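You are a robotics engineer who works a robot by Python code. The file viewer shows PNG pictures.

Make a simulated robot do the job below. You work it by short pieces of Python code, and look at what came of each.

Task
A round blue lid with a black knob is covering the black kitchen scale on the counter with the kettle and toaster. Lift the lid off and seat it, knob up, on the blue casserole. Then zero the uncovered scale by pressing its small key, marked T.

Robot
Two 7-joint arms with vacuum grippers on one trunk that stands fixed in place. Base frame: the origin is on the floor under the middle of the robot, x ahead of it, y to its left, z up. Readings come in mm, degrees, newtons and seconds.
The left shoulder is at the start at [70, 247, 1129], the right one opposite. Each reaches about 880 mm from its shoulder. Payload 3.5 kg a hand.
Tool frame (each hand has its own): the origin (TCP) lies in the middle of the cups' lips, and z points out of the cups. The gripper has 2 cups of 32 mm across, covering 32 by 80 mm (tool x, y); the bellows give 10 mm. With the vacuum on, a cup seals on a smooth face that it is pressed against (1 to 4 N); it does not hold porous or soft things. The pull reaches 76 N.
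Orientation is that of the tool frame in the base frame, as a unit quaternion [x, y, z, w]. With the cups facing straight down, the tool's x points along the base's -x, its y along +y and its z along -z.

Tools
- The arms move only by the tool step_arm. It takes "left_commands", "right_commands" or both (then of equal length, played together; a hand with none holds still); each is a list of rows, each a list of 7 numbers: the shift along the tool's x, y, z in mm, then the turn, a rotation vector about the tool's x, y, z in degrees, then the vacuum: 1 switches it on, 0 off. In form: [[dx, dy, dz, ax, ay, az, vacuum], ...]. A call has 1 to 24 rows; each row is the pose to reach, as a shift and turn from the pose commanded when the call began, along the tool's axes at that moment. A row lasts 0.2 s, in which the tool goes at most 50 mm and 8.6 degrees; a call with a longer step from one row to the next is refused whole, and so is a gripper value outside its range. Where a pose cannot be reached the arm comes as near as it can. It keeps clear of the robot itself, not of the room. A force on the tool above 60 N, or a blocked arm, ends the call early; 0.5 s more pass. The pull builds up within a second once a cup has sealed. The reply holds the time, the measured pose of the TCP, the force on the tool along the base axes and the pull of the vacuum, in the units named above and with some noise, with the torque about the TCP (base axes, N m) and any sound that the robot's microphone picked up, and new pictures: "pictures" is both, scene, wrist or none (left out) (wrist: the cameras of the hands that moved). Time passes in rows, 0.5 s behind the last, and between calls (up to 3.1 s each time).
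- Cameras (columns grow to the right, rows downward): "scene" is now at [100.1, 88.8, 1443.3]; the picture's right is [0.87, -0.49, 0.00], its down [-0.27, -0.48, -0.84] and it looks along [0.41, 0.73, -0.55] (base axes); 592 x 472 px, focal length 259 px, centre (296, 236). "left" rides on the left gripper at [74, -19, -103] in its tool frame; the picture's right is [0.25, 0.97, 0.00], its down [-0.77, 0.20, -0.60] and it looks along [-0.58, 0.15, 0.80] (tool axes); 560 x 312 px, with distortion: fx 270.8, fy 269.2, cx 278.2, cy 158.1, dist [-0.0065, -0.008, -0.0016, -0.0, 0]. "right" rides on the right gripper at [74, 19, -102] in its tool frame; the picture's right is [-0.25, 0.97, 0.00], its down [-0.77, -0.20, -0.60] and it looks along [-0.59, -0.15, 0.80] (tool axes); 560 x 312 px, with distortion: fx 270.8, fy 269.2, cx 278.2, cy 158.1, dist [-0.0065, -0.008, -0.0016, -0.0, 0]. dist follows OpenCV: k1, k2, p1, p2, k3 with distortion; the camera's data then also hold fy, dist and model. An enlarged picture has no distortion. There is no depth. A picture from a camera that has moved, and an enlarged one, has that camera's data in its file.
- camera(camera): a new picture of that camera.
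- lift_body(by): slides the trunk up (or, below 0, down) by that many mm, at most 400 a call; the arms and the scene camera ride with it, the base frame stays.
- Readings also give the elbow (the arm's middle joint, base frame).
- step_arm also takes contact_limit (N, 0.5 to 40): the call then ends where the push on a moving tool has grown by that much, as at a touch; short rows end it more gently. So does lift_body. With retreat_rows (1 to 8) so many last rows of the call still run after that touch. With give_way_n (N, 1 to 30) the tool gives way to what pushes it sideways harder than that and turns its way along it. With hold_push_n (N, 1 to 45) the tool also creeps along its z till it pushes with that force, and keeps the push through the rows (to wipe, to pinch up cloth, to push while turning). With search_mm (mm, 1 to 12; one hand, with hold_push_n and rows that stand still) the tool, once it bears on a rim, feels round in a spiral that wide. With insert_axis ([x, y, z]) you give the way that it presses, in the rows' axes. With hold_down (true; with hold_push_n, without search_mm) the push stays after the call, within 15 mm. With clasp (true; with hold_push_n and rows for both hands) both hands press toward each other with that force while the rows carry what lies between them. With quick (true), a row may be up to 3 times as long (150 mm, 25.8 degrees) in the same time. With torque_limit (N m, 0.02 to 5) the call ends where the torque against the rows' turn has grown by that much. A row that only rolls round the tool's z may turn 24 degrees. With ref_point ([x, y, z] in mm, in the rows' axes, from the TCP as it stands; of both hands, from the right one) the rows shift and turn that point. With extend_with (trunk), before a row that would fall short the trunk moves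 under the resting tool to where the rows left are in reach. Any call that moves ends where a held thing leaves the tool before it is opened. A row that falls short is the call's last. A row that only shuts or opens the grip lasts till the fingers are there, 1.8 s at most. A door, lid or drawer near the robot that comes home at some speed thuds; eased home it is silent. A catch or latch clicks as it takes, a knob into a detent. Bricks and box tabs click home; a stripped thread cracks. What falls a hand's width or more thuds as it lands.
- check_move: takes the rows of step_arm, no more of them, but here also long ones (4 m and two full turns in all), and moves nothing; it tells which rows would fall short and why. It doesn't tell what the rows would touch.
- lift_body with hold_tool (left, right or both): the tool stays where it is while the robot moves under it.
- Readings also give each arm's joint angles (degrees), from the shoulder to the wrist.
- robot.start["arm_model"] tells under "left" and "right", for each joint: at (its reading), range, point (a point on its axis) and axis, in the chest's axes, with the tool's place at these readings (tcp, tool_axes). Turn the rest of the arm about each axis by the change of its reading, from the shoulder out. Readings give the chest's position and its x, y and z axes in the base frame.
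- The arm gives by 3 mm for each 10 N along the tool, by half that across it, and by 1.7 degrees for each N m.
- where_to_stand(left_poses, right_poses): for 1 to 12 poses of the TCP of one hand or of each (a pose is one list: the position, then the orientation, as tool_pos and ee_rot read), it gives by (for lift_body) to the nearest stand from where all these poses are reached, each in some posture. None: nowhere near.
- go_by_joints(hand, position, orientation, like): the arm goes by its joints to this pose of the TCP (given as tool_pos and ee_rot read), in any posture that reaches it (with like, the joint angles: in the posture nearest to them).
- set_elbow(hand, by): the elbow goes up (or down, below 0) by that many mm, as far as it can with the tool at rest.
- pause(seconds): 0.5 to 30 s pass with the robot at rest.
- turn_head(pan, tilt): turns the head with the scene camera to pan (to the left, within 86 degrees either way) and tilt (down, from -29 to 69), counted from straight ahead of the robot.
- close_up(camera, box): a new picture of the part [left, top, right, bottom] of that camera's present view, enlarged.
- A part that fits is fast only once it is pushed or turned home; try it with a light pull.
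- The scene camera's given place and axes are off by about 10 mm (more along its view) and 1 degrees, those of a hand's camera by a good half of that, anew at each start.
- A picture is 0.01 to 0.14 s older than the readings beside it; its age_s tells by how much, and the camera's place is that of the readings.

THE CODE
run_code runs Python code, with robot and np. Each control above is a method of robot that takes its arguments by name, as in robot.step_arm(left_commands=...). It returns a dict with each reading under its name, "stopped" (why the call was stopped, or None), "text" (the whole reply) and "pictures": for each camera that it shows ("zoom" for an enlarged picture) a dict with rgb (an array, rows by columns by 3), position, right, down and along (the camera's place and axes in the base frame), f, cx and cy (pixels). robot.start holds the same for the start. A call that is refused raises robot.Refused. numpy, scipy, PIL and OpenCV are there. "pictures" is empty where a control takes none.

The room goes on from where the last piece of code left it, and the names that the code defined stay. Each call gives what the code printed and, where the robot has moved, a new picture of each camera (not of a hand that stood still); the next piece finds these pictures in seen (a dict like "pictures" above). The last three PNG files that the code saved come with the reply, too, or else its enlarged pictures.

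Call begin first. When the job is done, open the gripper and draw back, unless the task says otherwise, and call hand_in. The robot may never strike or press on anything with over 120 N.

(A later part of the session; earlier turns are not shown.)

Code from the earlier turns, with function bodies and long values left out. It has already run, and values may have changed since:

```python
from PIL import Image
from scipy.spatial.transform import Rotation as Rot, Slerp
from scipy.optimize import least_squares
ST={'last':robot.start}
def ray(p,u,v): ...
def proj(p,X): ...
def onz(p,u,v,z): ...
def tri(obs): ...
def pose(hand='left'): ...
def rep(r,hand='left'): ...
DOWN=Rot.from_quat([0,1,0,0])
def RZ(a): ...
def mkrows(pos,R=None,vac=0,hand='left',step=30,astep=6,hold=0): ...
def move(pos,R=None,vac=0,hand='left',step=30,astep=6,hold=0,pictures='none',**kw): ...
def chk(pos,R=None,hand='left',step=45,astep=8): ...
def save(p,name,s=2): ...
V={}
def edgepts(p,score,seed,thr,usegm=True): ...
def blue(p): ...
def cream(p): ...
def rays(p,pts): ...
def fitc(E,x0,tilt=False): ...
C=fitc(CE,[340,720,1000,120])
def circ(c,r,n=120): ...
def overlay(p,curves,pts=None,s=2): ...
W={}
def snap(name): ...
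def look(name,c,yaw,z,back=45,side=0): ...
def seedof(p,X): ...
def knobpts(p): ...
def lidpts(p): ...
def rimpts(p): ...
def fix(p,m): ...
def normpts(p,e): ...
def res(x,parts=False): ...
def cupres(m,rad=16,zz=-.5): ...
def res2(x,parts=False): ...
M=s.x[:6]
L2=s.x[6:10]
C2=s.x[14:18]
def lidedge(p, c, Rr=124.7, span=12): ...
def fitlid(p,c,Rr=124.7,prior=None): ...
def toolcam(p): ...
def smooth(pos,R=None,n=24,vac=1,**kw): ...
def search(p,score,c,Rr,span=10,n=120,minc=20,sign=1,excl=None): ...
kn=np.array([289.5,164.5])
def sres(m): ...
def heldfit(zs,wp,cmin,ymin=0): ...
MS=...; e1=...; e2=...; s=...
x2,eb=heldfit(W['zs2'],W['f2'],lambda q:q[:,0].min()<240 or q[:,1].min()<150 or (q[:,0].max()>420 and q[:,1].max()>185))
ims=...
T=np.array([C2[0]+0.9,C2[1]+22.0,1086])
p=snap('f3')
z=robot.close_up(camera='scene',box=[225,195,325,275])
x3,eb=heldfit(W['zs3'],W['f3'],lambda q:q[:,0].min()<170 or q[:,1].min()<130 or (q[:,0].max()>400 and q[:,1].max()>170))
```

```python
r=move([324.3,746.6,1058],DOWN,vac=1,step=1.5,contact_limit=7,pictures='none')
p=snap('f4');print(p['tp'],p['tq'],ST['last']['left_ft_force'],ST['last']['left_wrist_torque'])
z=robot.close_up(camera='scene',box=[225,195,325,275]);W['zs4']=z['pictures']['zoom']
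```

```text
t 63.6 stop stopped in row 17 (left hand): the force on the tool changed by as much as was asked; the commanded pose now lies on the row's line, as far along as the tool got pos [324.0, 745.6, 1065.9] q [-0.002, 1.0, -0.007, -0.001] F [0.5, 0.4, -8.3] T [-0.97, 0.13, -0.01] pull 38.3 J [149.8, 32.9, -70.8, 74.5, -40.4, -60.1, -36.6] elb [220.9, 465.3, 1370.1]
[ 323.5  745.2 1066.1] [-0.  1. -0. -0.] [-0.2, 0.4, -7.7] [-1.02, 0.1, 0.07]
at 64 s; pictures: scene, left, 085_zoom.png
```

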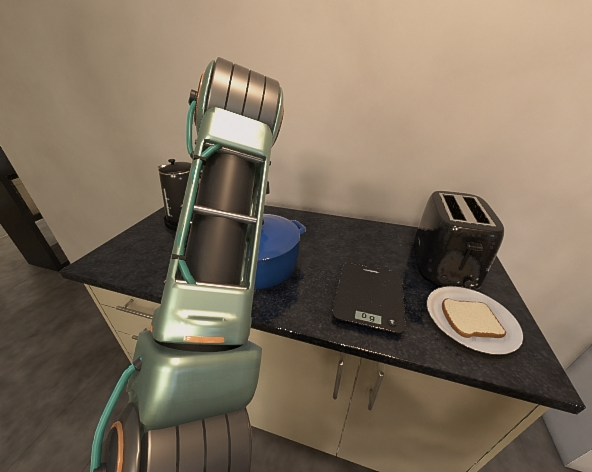

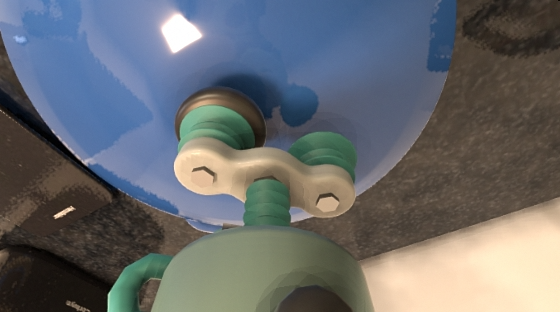

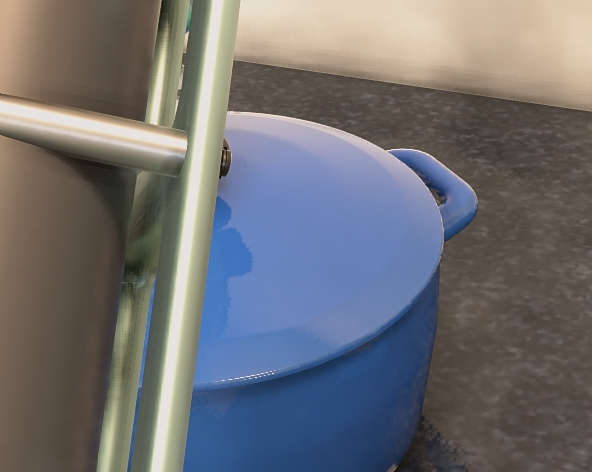

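```python
r=rep(robot.step_arm(left_commands=[[0,0,0.6*i,0,0,0,1] for i in range(1,15)],contact_limit=10))
p=snap('f5');print(p['tp'],p['tq'],ST['last']['left_ft_force'],ST['last']['left_wrist_torque'])
z=robot.close_up(camera='scene',box=[225,195,325,275]);W['zs5']=z['pictures']['zoom']
```

```text
t 66.8 stop stopped in row 11 (left hand): the force on the tool changed by as much as was asked; the commanded pose now lies on the row's line, as far along as the tool got pos [324.1, 745.9, 1065.5] q [-0.003, 1.0, -0.006, -0.003] F [0.8, 1.0, -6.4] T [-0.96, 0.17, 0.02] pull 38.0 J [149.6, 32.8, -70.8, 74.4, -40.3, -60.0, -36.7] elb [225.0, 466.1, 1369.5]
[ 323.6  745.6 1065.7] [-0.  1. -0. -0.] [0.4, -0.2, -8.3] [-0.95, 0.19, 0.04]
at 67 s; pictures: scene, 090_zoom.png
```

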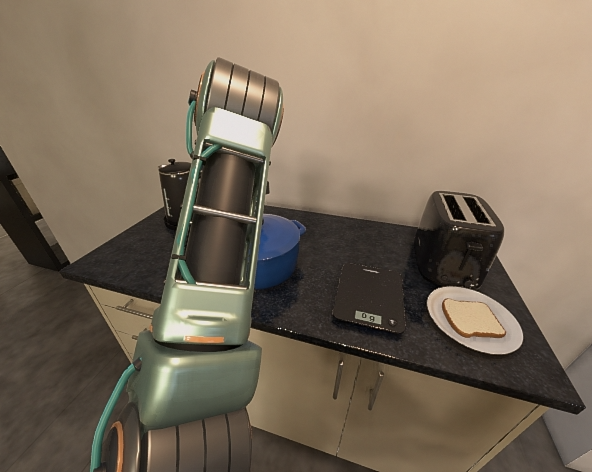

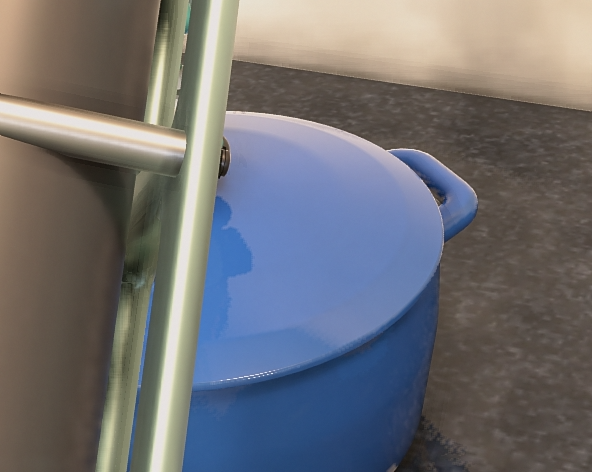

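```python
r=rep(robot.step_arm(left_commands=[[0,0,min(0.5*i,3),0,0,0,1] for i in range(1,12)]))
```

```text
t 69.8 stop None pos [323.9, 745.2, 1065.4] q [-0.003, 1.0, -0.004, -0.001] F [1.1, 1.3, -2.3] T [-1.1, 0.2, 0.0] pull 38.3 J [149.6, 32.7, -70.9, 74.7, -40.4, -59.6, -36.8] elb [219.9, 464.2, 1368.2]
at 70 s; pictures: scene
```

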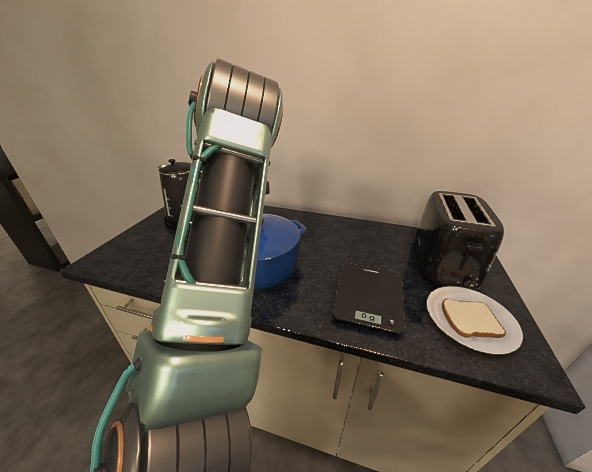

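```python
r=rep(robot.step_arm(left_commands=[[0,0,0.5,0,0,0,1]]*2+[[0,0,0.5,0,0,0,0]]*7))
if r['left_pull']<2:
    r=rep(robot.step_arm(left_commands=[[0,0,-d,0,0,0,0] for d in(2,5,9,14,20,30,45,60)],pictures='wrist'))
```

```text
t 72.9 stop None pos [324.8, 745.3, 1061.9] q [-0.001, 1.0, 0.002, 0.001] F [-0.6, 1.0, 1.5] T [-0.05, -0.02, 0.03] pull 0.0 J [148.8, 32.4, -71.0, 75.4, -40.2, -58.1, -37.1] elb [226.8, 461.4, 1366.4]
t 75.0 stop None pos [324.3, 747.4, 1121.4] q [-0.001, 1.0, 0.002, 0.001] F [0.5, 0.8, 0.4] T [0.0, 0.04, 0.01] pull 0.0 J [154.7, 31.5, -70.8, 70.2, -40.2, -67.3, -34.9] elb [203.2, 456.8, 1385.0]
at 75 s; pictures: scene, left
```

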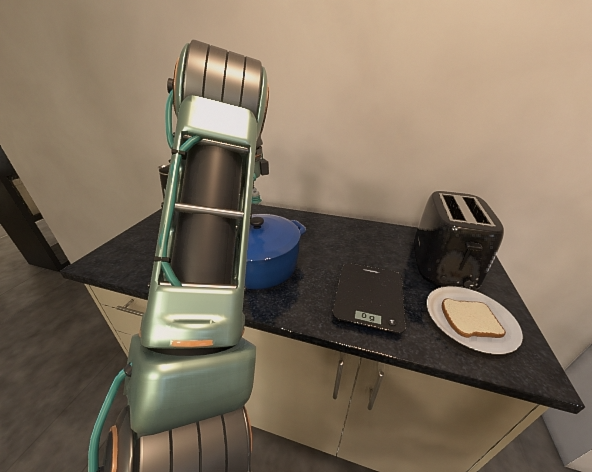

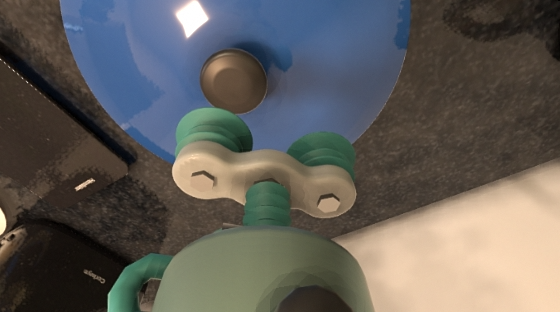

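```python
look('g0',C,0,1240,70)
look('g1',C,60,1240,70)
move([529.9,420.9,1178.3],RZ(60),step=30,hold=2);snap('g2')
z=robot.close_up(camera='left',box=[340,95,560,275]);W['gz']=z['pictures']['zoom']
a=overlay(fix(W['g0'],M),[circ(C2,124.7)],s=1);b=overlay(fix(W['g1'],M),[circ(C2,124.7)],s=1);c=overlay(fix(W['g2'],M),[circ(C2,124.7)],s=1)
im=np.vstack([np.hstack([a,b]),np.hstack([c,W['gz']['rgb']])]);Image.fromarray(im).save('a.png')
E={k:lidedge(fix(W[k],M),C2[:3]+[0,0,1],span=8) for k in('g0','g1','g2')}
RR=[rays(fix(W[k],M),E[k]) for k in E]
def f(x):
    n=np.array([x[3],x[4],1.]);return np.concatenate([np.linalg.norm(o+d*(((x[:3]-o)@n)/(d@n))[:,None]-x[:3],axis=1)-124.7 for o,d in RR])
s=least_squares(f,np.r_[C2[:3],0,0],loss='soft_l1',f_scale=.5);print(s.x[:3],np.degrees(s.x[3:]),C2,np.median(np.abs(s.fun)))
```

```text
t 76.9 stop None pos [254.5, 705.5, 1238.1] q [-0.001, 1.0, 0.002, 0.001] F [-1.1, 0.4, -0.6] T [-0.01, 0.0, -0.02] pull 0.1 J [168.6, 21.8, -77.4, 73.3, -42.7, -80.3, -35.7] elb [139.1, 407.2, 1444.0]
t 80.1 stop None pos [304.4, 658.4, 1242.2] q [-0.5, 0.866, 0.0, 0.0] F [-0.5, 0.1, 0.0] T [0.02, 0.04, 0.0] pull 0.0 J [169.8, 15.1, -63.0, 81.9, -13.4, -79.9, 9.2] elb [141.6, 365.8, 1457.7]
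t 83.9 stop None pos [530.0, 418.6, 1176.8] q [-0.5, 0.866, 0.0, -0.001] F [-0.7, -0.6, -0.1] T [-0.03, -0.02, 0.02] pull 0.0 J [158.5, 7.0, -20.9, 86.5, -4.3, -71.0, 42.0] elb [226.8, 301.9, 1446.1]
[ 322.93  723.73 1010.34] [ 0.59 -0.1 ] [ 322.92  724.94 1010.91  120.03] 1.1903458414173684
at 84 s; pictures: scene, left, a.png
```

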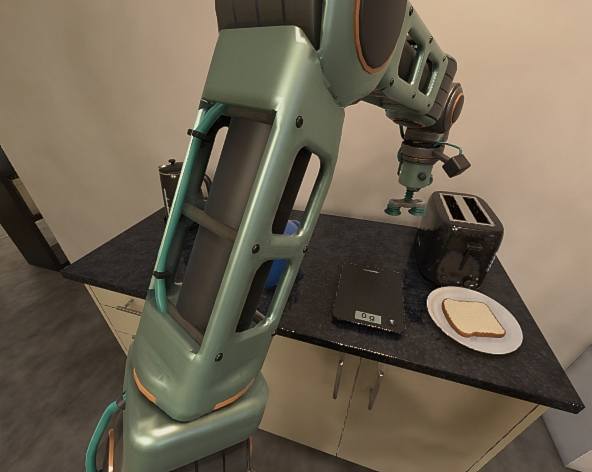

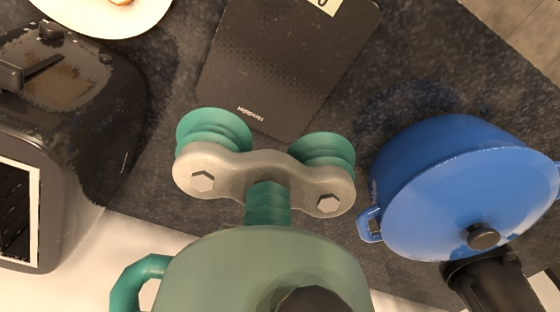

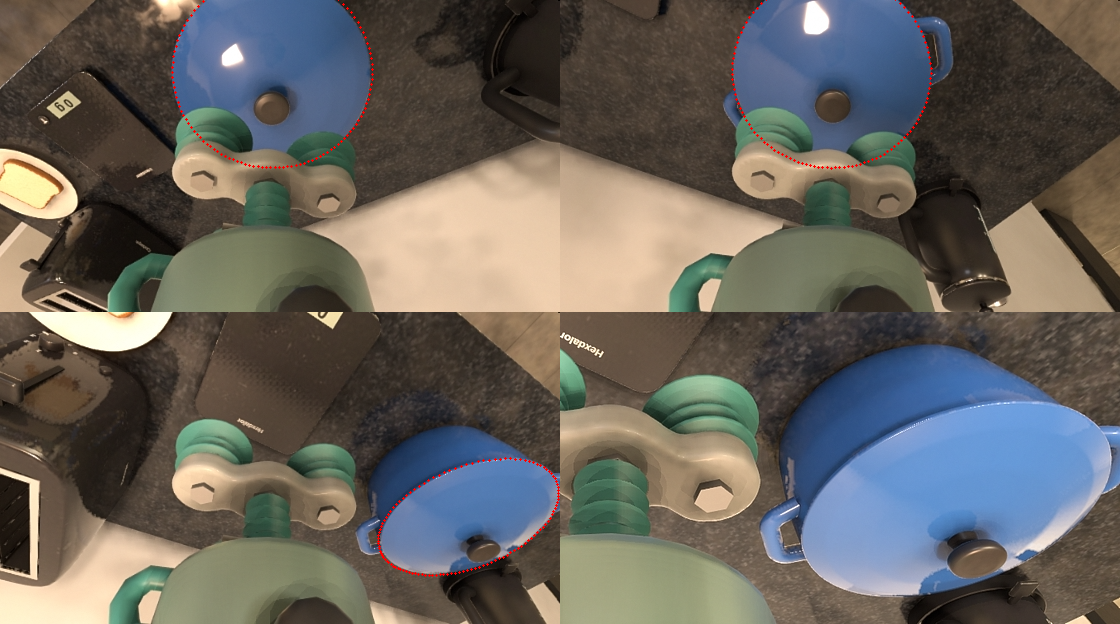

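```python
T0=onz(fix(W['zs1'],MS),320.5,396,918);print(T0)
look('k0',T0,45,1060,10)
z=robot.close_up(camera='left',box=[200,10,380,130]);W['kz0']=z['pictures']['zoom']
look('k1',T0,0,1010,0)
z=robot.close_up(camera='left',box=[200,10,380,130]);W['kz1']=z['pictures']['zoom']
z=robot.close_up(camera='scene',box=[325,270,425,350]);W['kzs']=z['pictures']['zoom']
```

```text
[505.13 356.34 918.  ]
t 86.1 stop None pos [499.7, 350.0, 1060.3] q [-0.385, 0.923, 0.0, 0.0] F [0.2, -0.1, 0.1] T [-0.01, 0.03, 0.02] pull 0.1 J [155.9, 0.4, -18.8, 107.6, -11.1, -48.8, 36.2] elb [244.4, 259.8, 1445.9]
t 88.9 stop None pos [505.0, 356.4, 1010.2] q [0.001, 1.0, 0.0, 0.0] F [0.2, 0.2, 0.2] T [0.04, -0.01, 0.01] pull 0.1 J [148.2, -2.7, -24.5, 108.1, -20.0, -41.5, -6.5] elb [285.8, 241.6, 1418.0]
at 89 s; pictures: scene, left, 111_zoom.png, 115_zoom.png, 116_zoom.png
```

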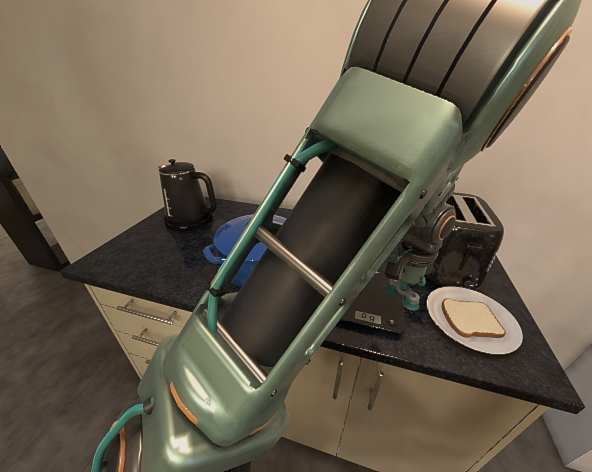

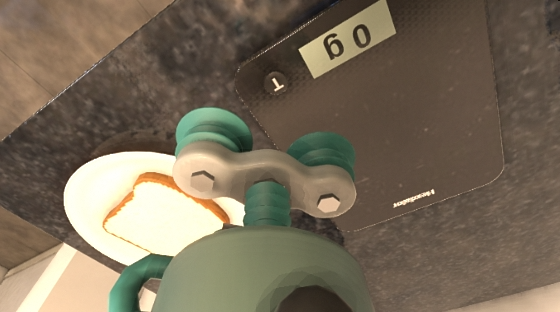

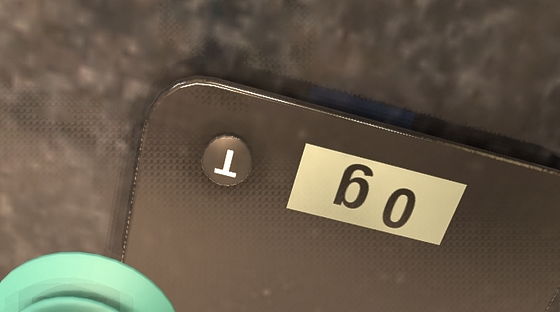

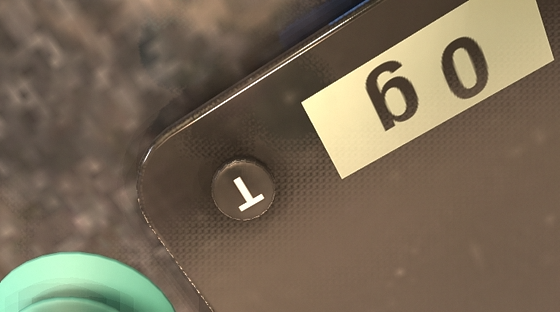

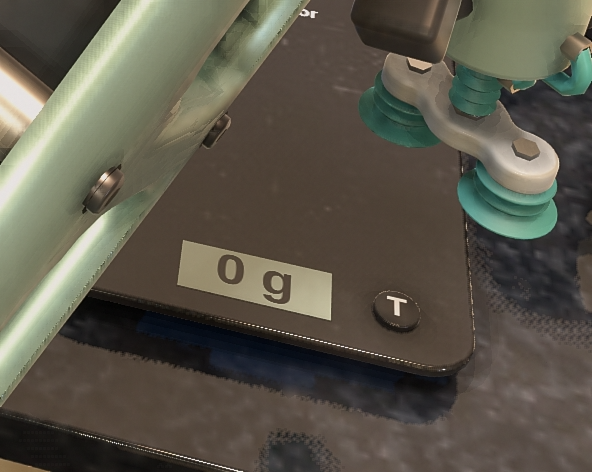

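```python
a,b,c=fix(W['kz0'],M),fix(W['kz1'],M),fix(W['kzs'],MS)
KEY,e=tri([(a,226.5,161),(b,243.5,190),(c,397,307)]);print(KEY,e)
print(tri([(a,226.5,161),(b,243.5,190)]))
print(tri([(a,305,143),(b,301,102),(c,331,320)]),tri([(a,287,207),(b,342,179),(c,331,273)]),tri([(a,440,245),(b,553,60),(c,183,240)]))
print(onz(b,212,190,KEY[2]),onz(b,275,190,KEY[2]))
print('corner',onz(b,143,165,KEY[2]-3),'plate edge',onz(fix(W['k1'],M),180,157,KEY[2]),onz(fix(W['k1'],M),243,212,KEY[2]))
```

```text
[509.97 361.47 912.61] [1.5958068475422715, 0.4605569192740366, 1.653595766022775]
(array([507.95, 361.02, 919.15]), [0.01423253126807022, 0.014232531267962105])
(array([482.83, 370.6 , 911.23]), [1.4923524444464082, 0.5198420355532135, 1.9113527711896119]) (array([499.95, 388.07, 911.65]), [1.666823938288943, 0.9797074807241593, 2.1615028570741726]) (array([455.85, 429.94, 914.9 ]), [1.5408030992004638, 1.3081972449159844, 2.760990963981799])
[512.63 352.73 912.61] [508.19 370.63 912.61]
corner [511.29 331.86 909.61] plate edge [598.77 294.15 912.61] [658.16 361.96 912.61]
at 89 s; pictures: none, as the robot has not moved
```

```python
RP=Rot.from_euler('x',-10,degrees=True)*DOWN
tip=np.array([0,36.5,0.])
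KEY=np.array([509.7,361.4,913.3])
P=KEY+[0,0,35]-RP.apply(tip);print(P,RP.apply(tip))
move(P+[0,0,25],RP,step=15,astep=3,hold=2);snap('k2')
z=robot.close_up(camera='left',box=[260,50,400,170]);W['kz2']=z['pictures']['zoom']
print(proj(fix(W['kz2'],M),KEY))
move(P,RP,step=10,astep=3,hold=2);snap('k3')
z=robot.close_up(camera='left',box=[260,50,400,170]);W['kz3']=z['pictures']['zoom']
print(proj(fix(W['kz3'],M),KEY))
z=robot.close_up(camera='scene',box=[345,270,445,350]);W['kzs3']=z['pictures']['zoom']
```

```text
[509.7  325.45 954.64] [ 0.   35.95 -6.34]
t 91.1 stop None pos [509.9, 324.5, 979.0] q [0.003, 0.996, -0.087, 0.002] F [-0.1, -0.5, 0.2] T [0.04, 0.01, -0.02] pull 0.0 J [145.4, 3.3, -20.5, 108.0, -23.6, -39.0, -4.5] elb [298.7, 277.7, 1407.8]
[[307.03 159.47]]
t 93.1 stop None pos [510.4, 326.5, 955.4] q [-0.001, 0.996, -0.086, 0.001] F [1.1, -0.3, 0.6] T [-0.04, 0.03, -0.01] pull 0.0 J [142.6, 3.8, -20.2, 108.3, -23.1, -35.8, -4.9] elb [310.3, 281.6, 1392.1]
[[305.29 205.11]]
at 94 s; pictures: scene, left, 121_zoom.png, 125_zoom.png, 126_zoom.png
```

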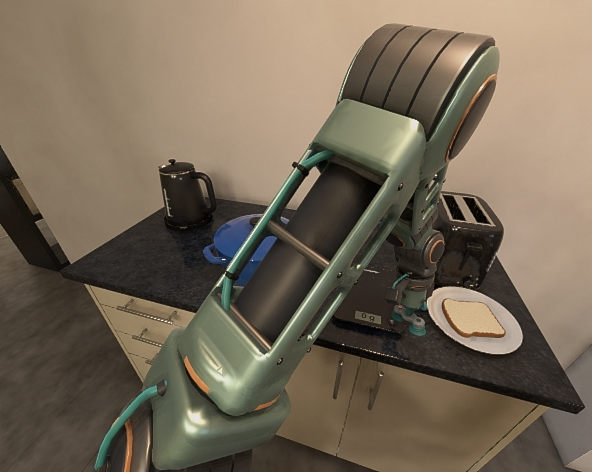

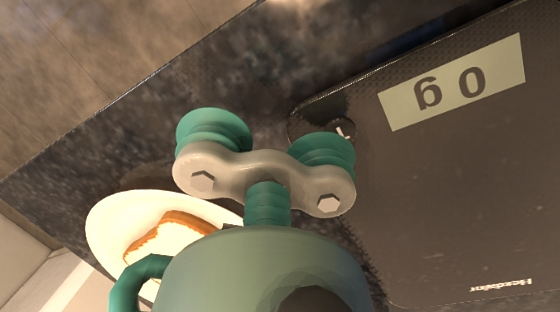

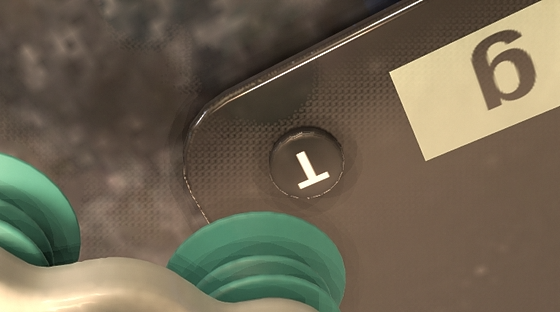

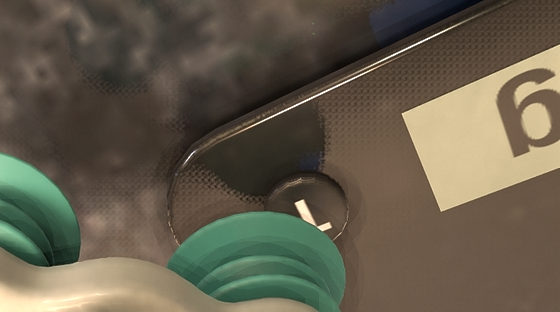

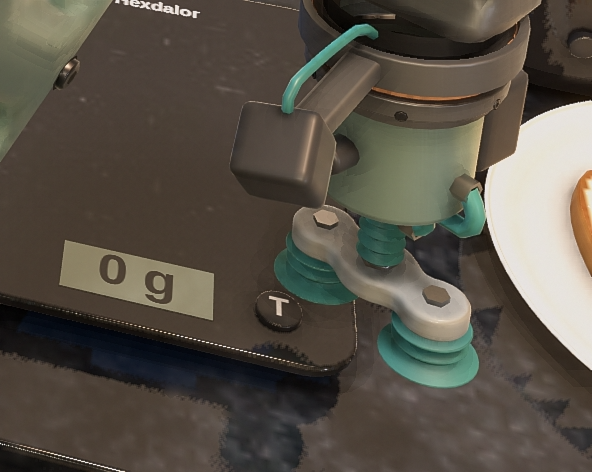

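```python
KEY,e=tri([(a,226.5,161),(b,243.5,190),(c,397,307),(fix(W['kz2'],M),307.5,166),(fix(W['kz3'],M),307,213)]);print(KEY,e)
P=KEY+[0,0,12]-RP.apply(tip)
move(P,RP,step=6,astep=3,hold=3)
p0,R0=pose();dn=R0.inv().apply([0,0,-1.])
rows=[list(map(float,dn*1.5*i))+[0,0,0,0] for i in range(1,19)]
rows+=[list(map(float,-dn*d))+[0,0,0,0] for d in(6,14,24)]
```

```text
[510.51 361.8  912.99] [1.693879321130451, 0.2656565965443194, 2.0270371241941745, 0.9463386779792785, 1.18904121006658]
t 95.5 stop None pos [510.1, 324.5, 931.0] q [-0.002, 0.996, -0.089, -0.001] F [0.3, -0.1, -1.0] T [-0.02, -0.01, -0.01] pull 0.1 J [139.5, 4.5, -19.6, 108.1, -22.9, -33.3, -5.5] elb [321.7, 286.9, 1381.1]
at 95 s; pictures: scene, left
```

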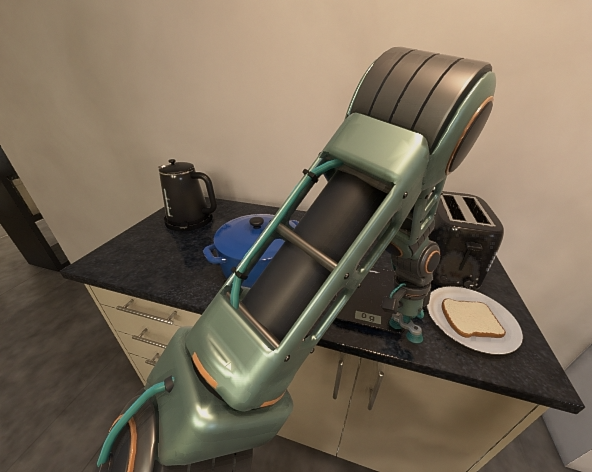

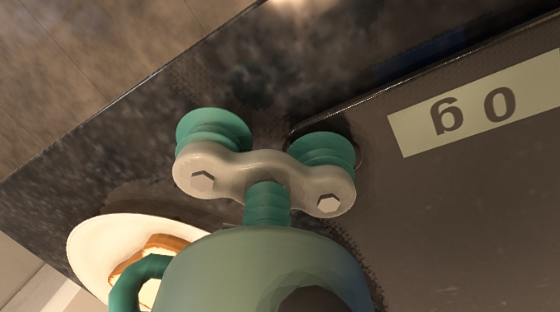

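```python
r=rep(robot.step_arm(left_commands=rows[:18],contact_limit=7));t1=r['text']
z=robot.close_up(camera='scene',box=[365,295,425,343]);W['pz']=z['pictures']['zoom']
z=robot.close_up(camera='left',box=[280,100,420,200])
pp,Rp=pose();print('tip',pp+Rp.apply([0,40,0]))
r=rep(robot.step_arm(left_commands=[list(map(float,-dn*d))+[0,0,0,0] for d in(5,12,22,34,46,58)]))
print(t1);print(r['text'])
z=robot.close_up(camera='scene',box=[365,295,425,343]);W['pz2']=z['pictures']['zoom']
```

```text
t 99.6 stop stopped in row 18 (left hand): the force on the tool changed by as much as was asked; the commanded pose now lies on the row's line, as far along as the tool got pos [509.6, 324.3, 909.3] q [-0.002, 0.996, -0.087, -0.001] F [0.0, -1.8, 4.9] T [0.16, -0.05, 0.01] pull 0.0 J [136.7, 4.7, -19.1, 107.9, -22.4, -30.7, -5.9] elb [334.4, 284.0, 1369.4]
tip [509.43 363.69 902.37]
t 101.3 stop None pos [509.6, 325.9, 966.8] q [-0.002, 0.996, -0.089, -0.001] F [-0.1, 0.4, 1.0] T [-0.02, -0.01, 0.0] pull 0.1 J [143.9, 4.2, -20.0, 107.9, -23.0, -37.8, -4.7] elb [302.6, 283.6, 1399.4]
time_s: 99.6
left_tool_pos: [509.6, 324.3, 909.3]
left_ee_rot: [-0.002, 0.996, -0.087, -0.001]
left_ft_force: [0.0, -1.8, 4.9]
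left_wrist_torque: [0.16, -0.05, 0.01]
left_pull: 0.0
left_joint angles: [136.7, 4.7, -19.1, 107.9, -22.4, -30.7, -5.9]
left_elbow: [334.4, 284.0, 1369.4]
right_tool_pos: [457.6, 20.4, 1192.2]
right_ee_rot: [0.0, 1.0, 0.001, 0.0]
right_ft_force: [0.0, 0.5, 0.5]
right_wrist_torque: [0.0, 0.01, 0.0]
right_pull: 0.0
right_joint angles: [153.8, -4.9, 55.7, 84.0, 56.0, -67.3, -0.2]
right_elbow: [242.0, -189.1, 1439.4]
left joints allow a turn about the tool's z of: [180.0, -200.0]
trunk travel left (down, up): [-625.0, 215.0]
chest position: [-0.6, -0.8, 1130.0]
chest axes: [[1.0, 0.0001, 0.0004], [-0.0001, 1.0, 0.0005], [-0.0004, -0.0005, 1.0]]
head pan, tilt: [60.5, 33.1]
heard: click
stopped in row 18 (left hand): the force on the tool changed by as much as was asked; the commanded pose now lies on the row's line, as far along as the tool got
time_s: 101.3
left_tool_pos: [509.6, 325.9, 966.8]
left_ee_rot: [-0.002, 0.996, -0.089, -0.001]
left_ft_force: [-0.1, 0.4, 1.0]
left_wrist_torque: [-0.02, -0.01, 0.0]
left_pull: 0.1
left_joint angles: [143.9, 4.2, -20.0, 107.9, -23.0, -37.8, -4.7]
left_elbow: [302.6, 283.6, 1399.4]
right_tool_pos: [458.0, 20.9, 1192.1]
right_ee_rot: [0.0, 1.0, 0.001, -0.001]
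right_ft_force: [0.6, 0.0, 0.2]
right_wrist_torque: [0.05, 0.0, 0.01]
right_pull: 0.1
right_joint angles: [153.8, -4.9, 55.7, 83.9, 56.0, -67.3, -0.2]
right_elbow: [242.0, -189.1, 1439.4]
left joints allow a turn about the tool's z of: [180.0, -200.0]
trunk travel left (down, up): [-625.0, 215.0]
chest position: [0.6, 1.2, 1130.2]
chest axes: [[1.0, 0.0, 0.0], [0.0, 1.0, -0.0001], [0.0, 0.0001, 1.0]]
head pan, tilt: [60.5, 33.1]
at 101 s; pictures: scene, left, 131_zoom.png, 132_zoom.png, 134_zoom.png
```

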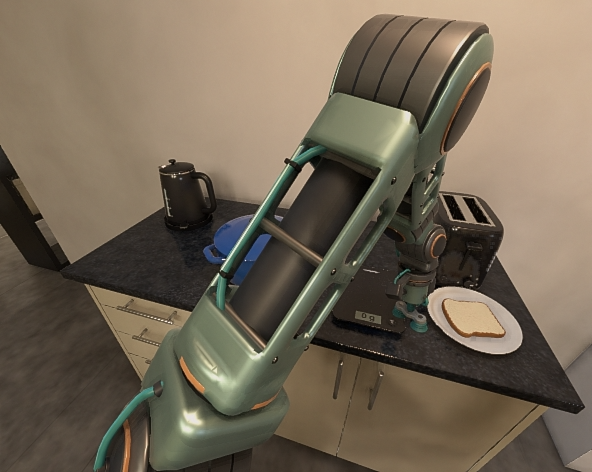

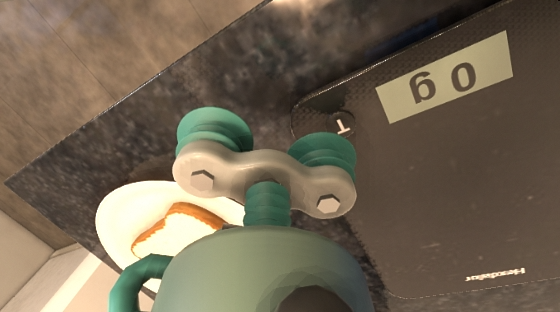

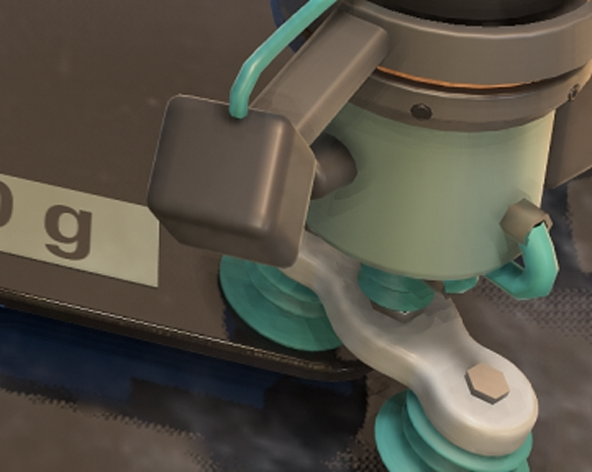

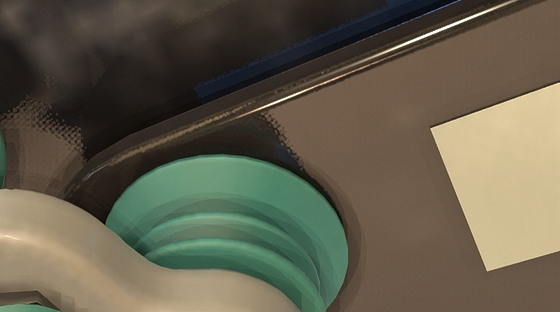

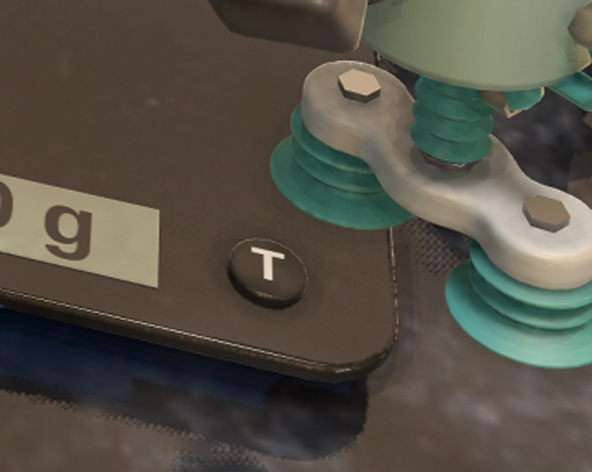

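```python
move([500,340,1120],DOWN,step=25,astep=3)
z=robot.close_up(camera='scene',box=[320,250,440,346])
move([380,480,1200],DOWN,step=25,hold=2)
r=robot.pause(seconds=2);rep(r)
z=robot.close_up(camera='scene',box=[310,180,540,364])
z=robot.close_up(camera='left',box=[0,0,560,312])
```

```text
t 103.1 stop None pos [500.1, 338.1, 1120.3] q [0.001, 1.0, 0.002, 0.0] F [-0.4, 0.5, -0.2] T [0.03, -0.01, 0.01] pull 0.1 J [159.7, -3.9, -22.7, 103.3, -20.7, -57.4, -2.7] elb [219.0, 230.1, 1453.0]
t 105.7 stop None pos [379.9, 480.2, 1198.9] q [0.002, 1.0, 0.001, -0.001] F [0.4, -0.1, 0.3] T [-0.02, -0.02, -0.01] pull 0.1 J [169.7, -2.1, -48.6, 104.9, -24.4, -67.9, -25.4] elb [155.4, 253.3, 1477.7]
t 107.7 stop None pos [380.1, 479.9, 1198.8] q [0.002, 1.0, 0.001, -0.001] F [-0.4, -0.3, -0.6] T [0.01, 0.01, -0.02] pull 0.0 J [169.7, -2.1, -48.6, 104.9, -24.4, -67.9, -25.4] elb [155.4, 253.3, 1477.7]
at 108 s; pictures: scene, left, 137_zoom.png, 140_zoom.png, 141_zoom.png
```

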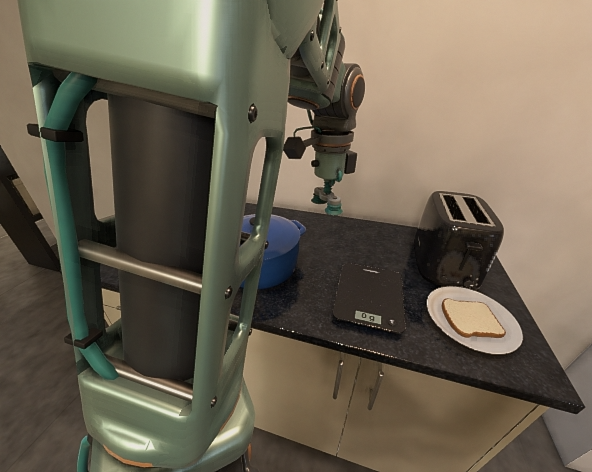

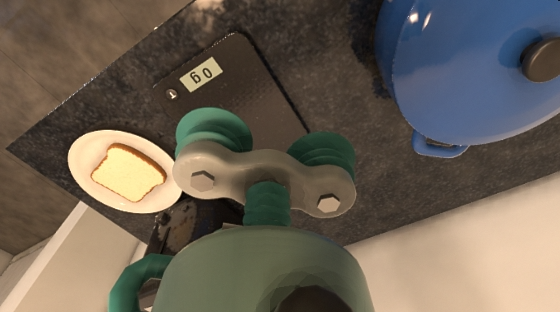

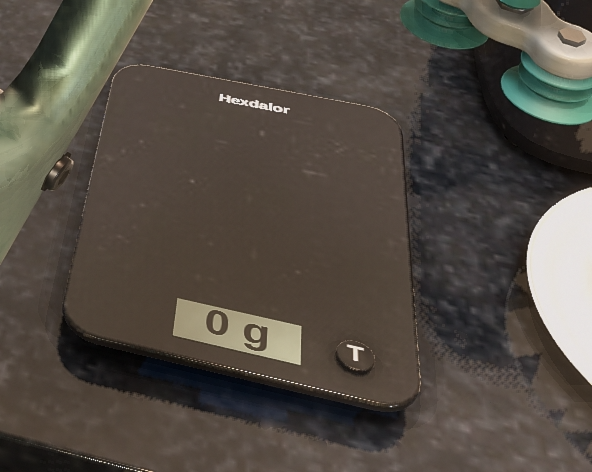

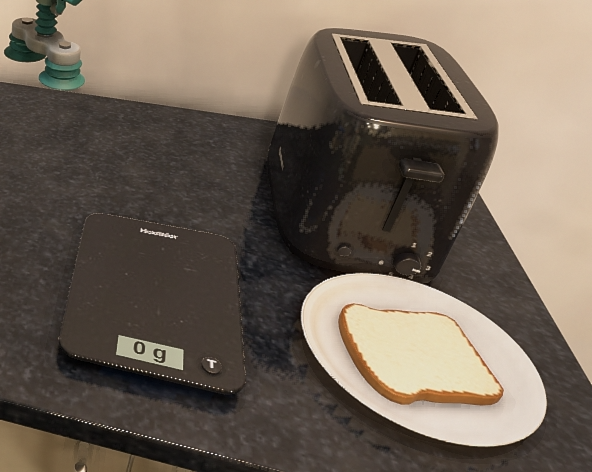

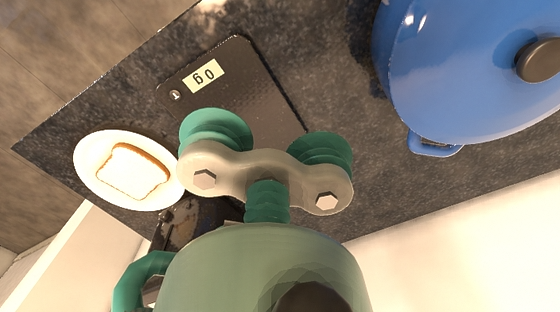

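Request:
hand_in()

```text
Handed in.
```

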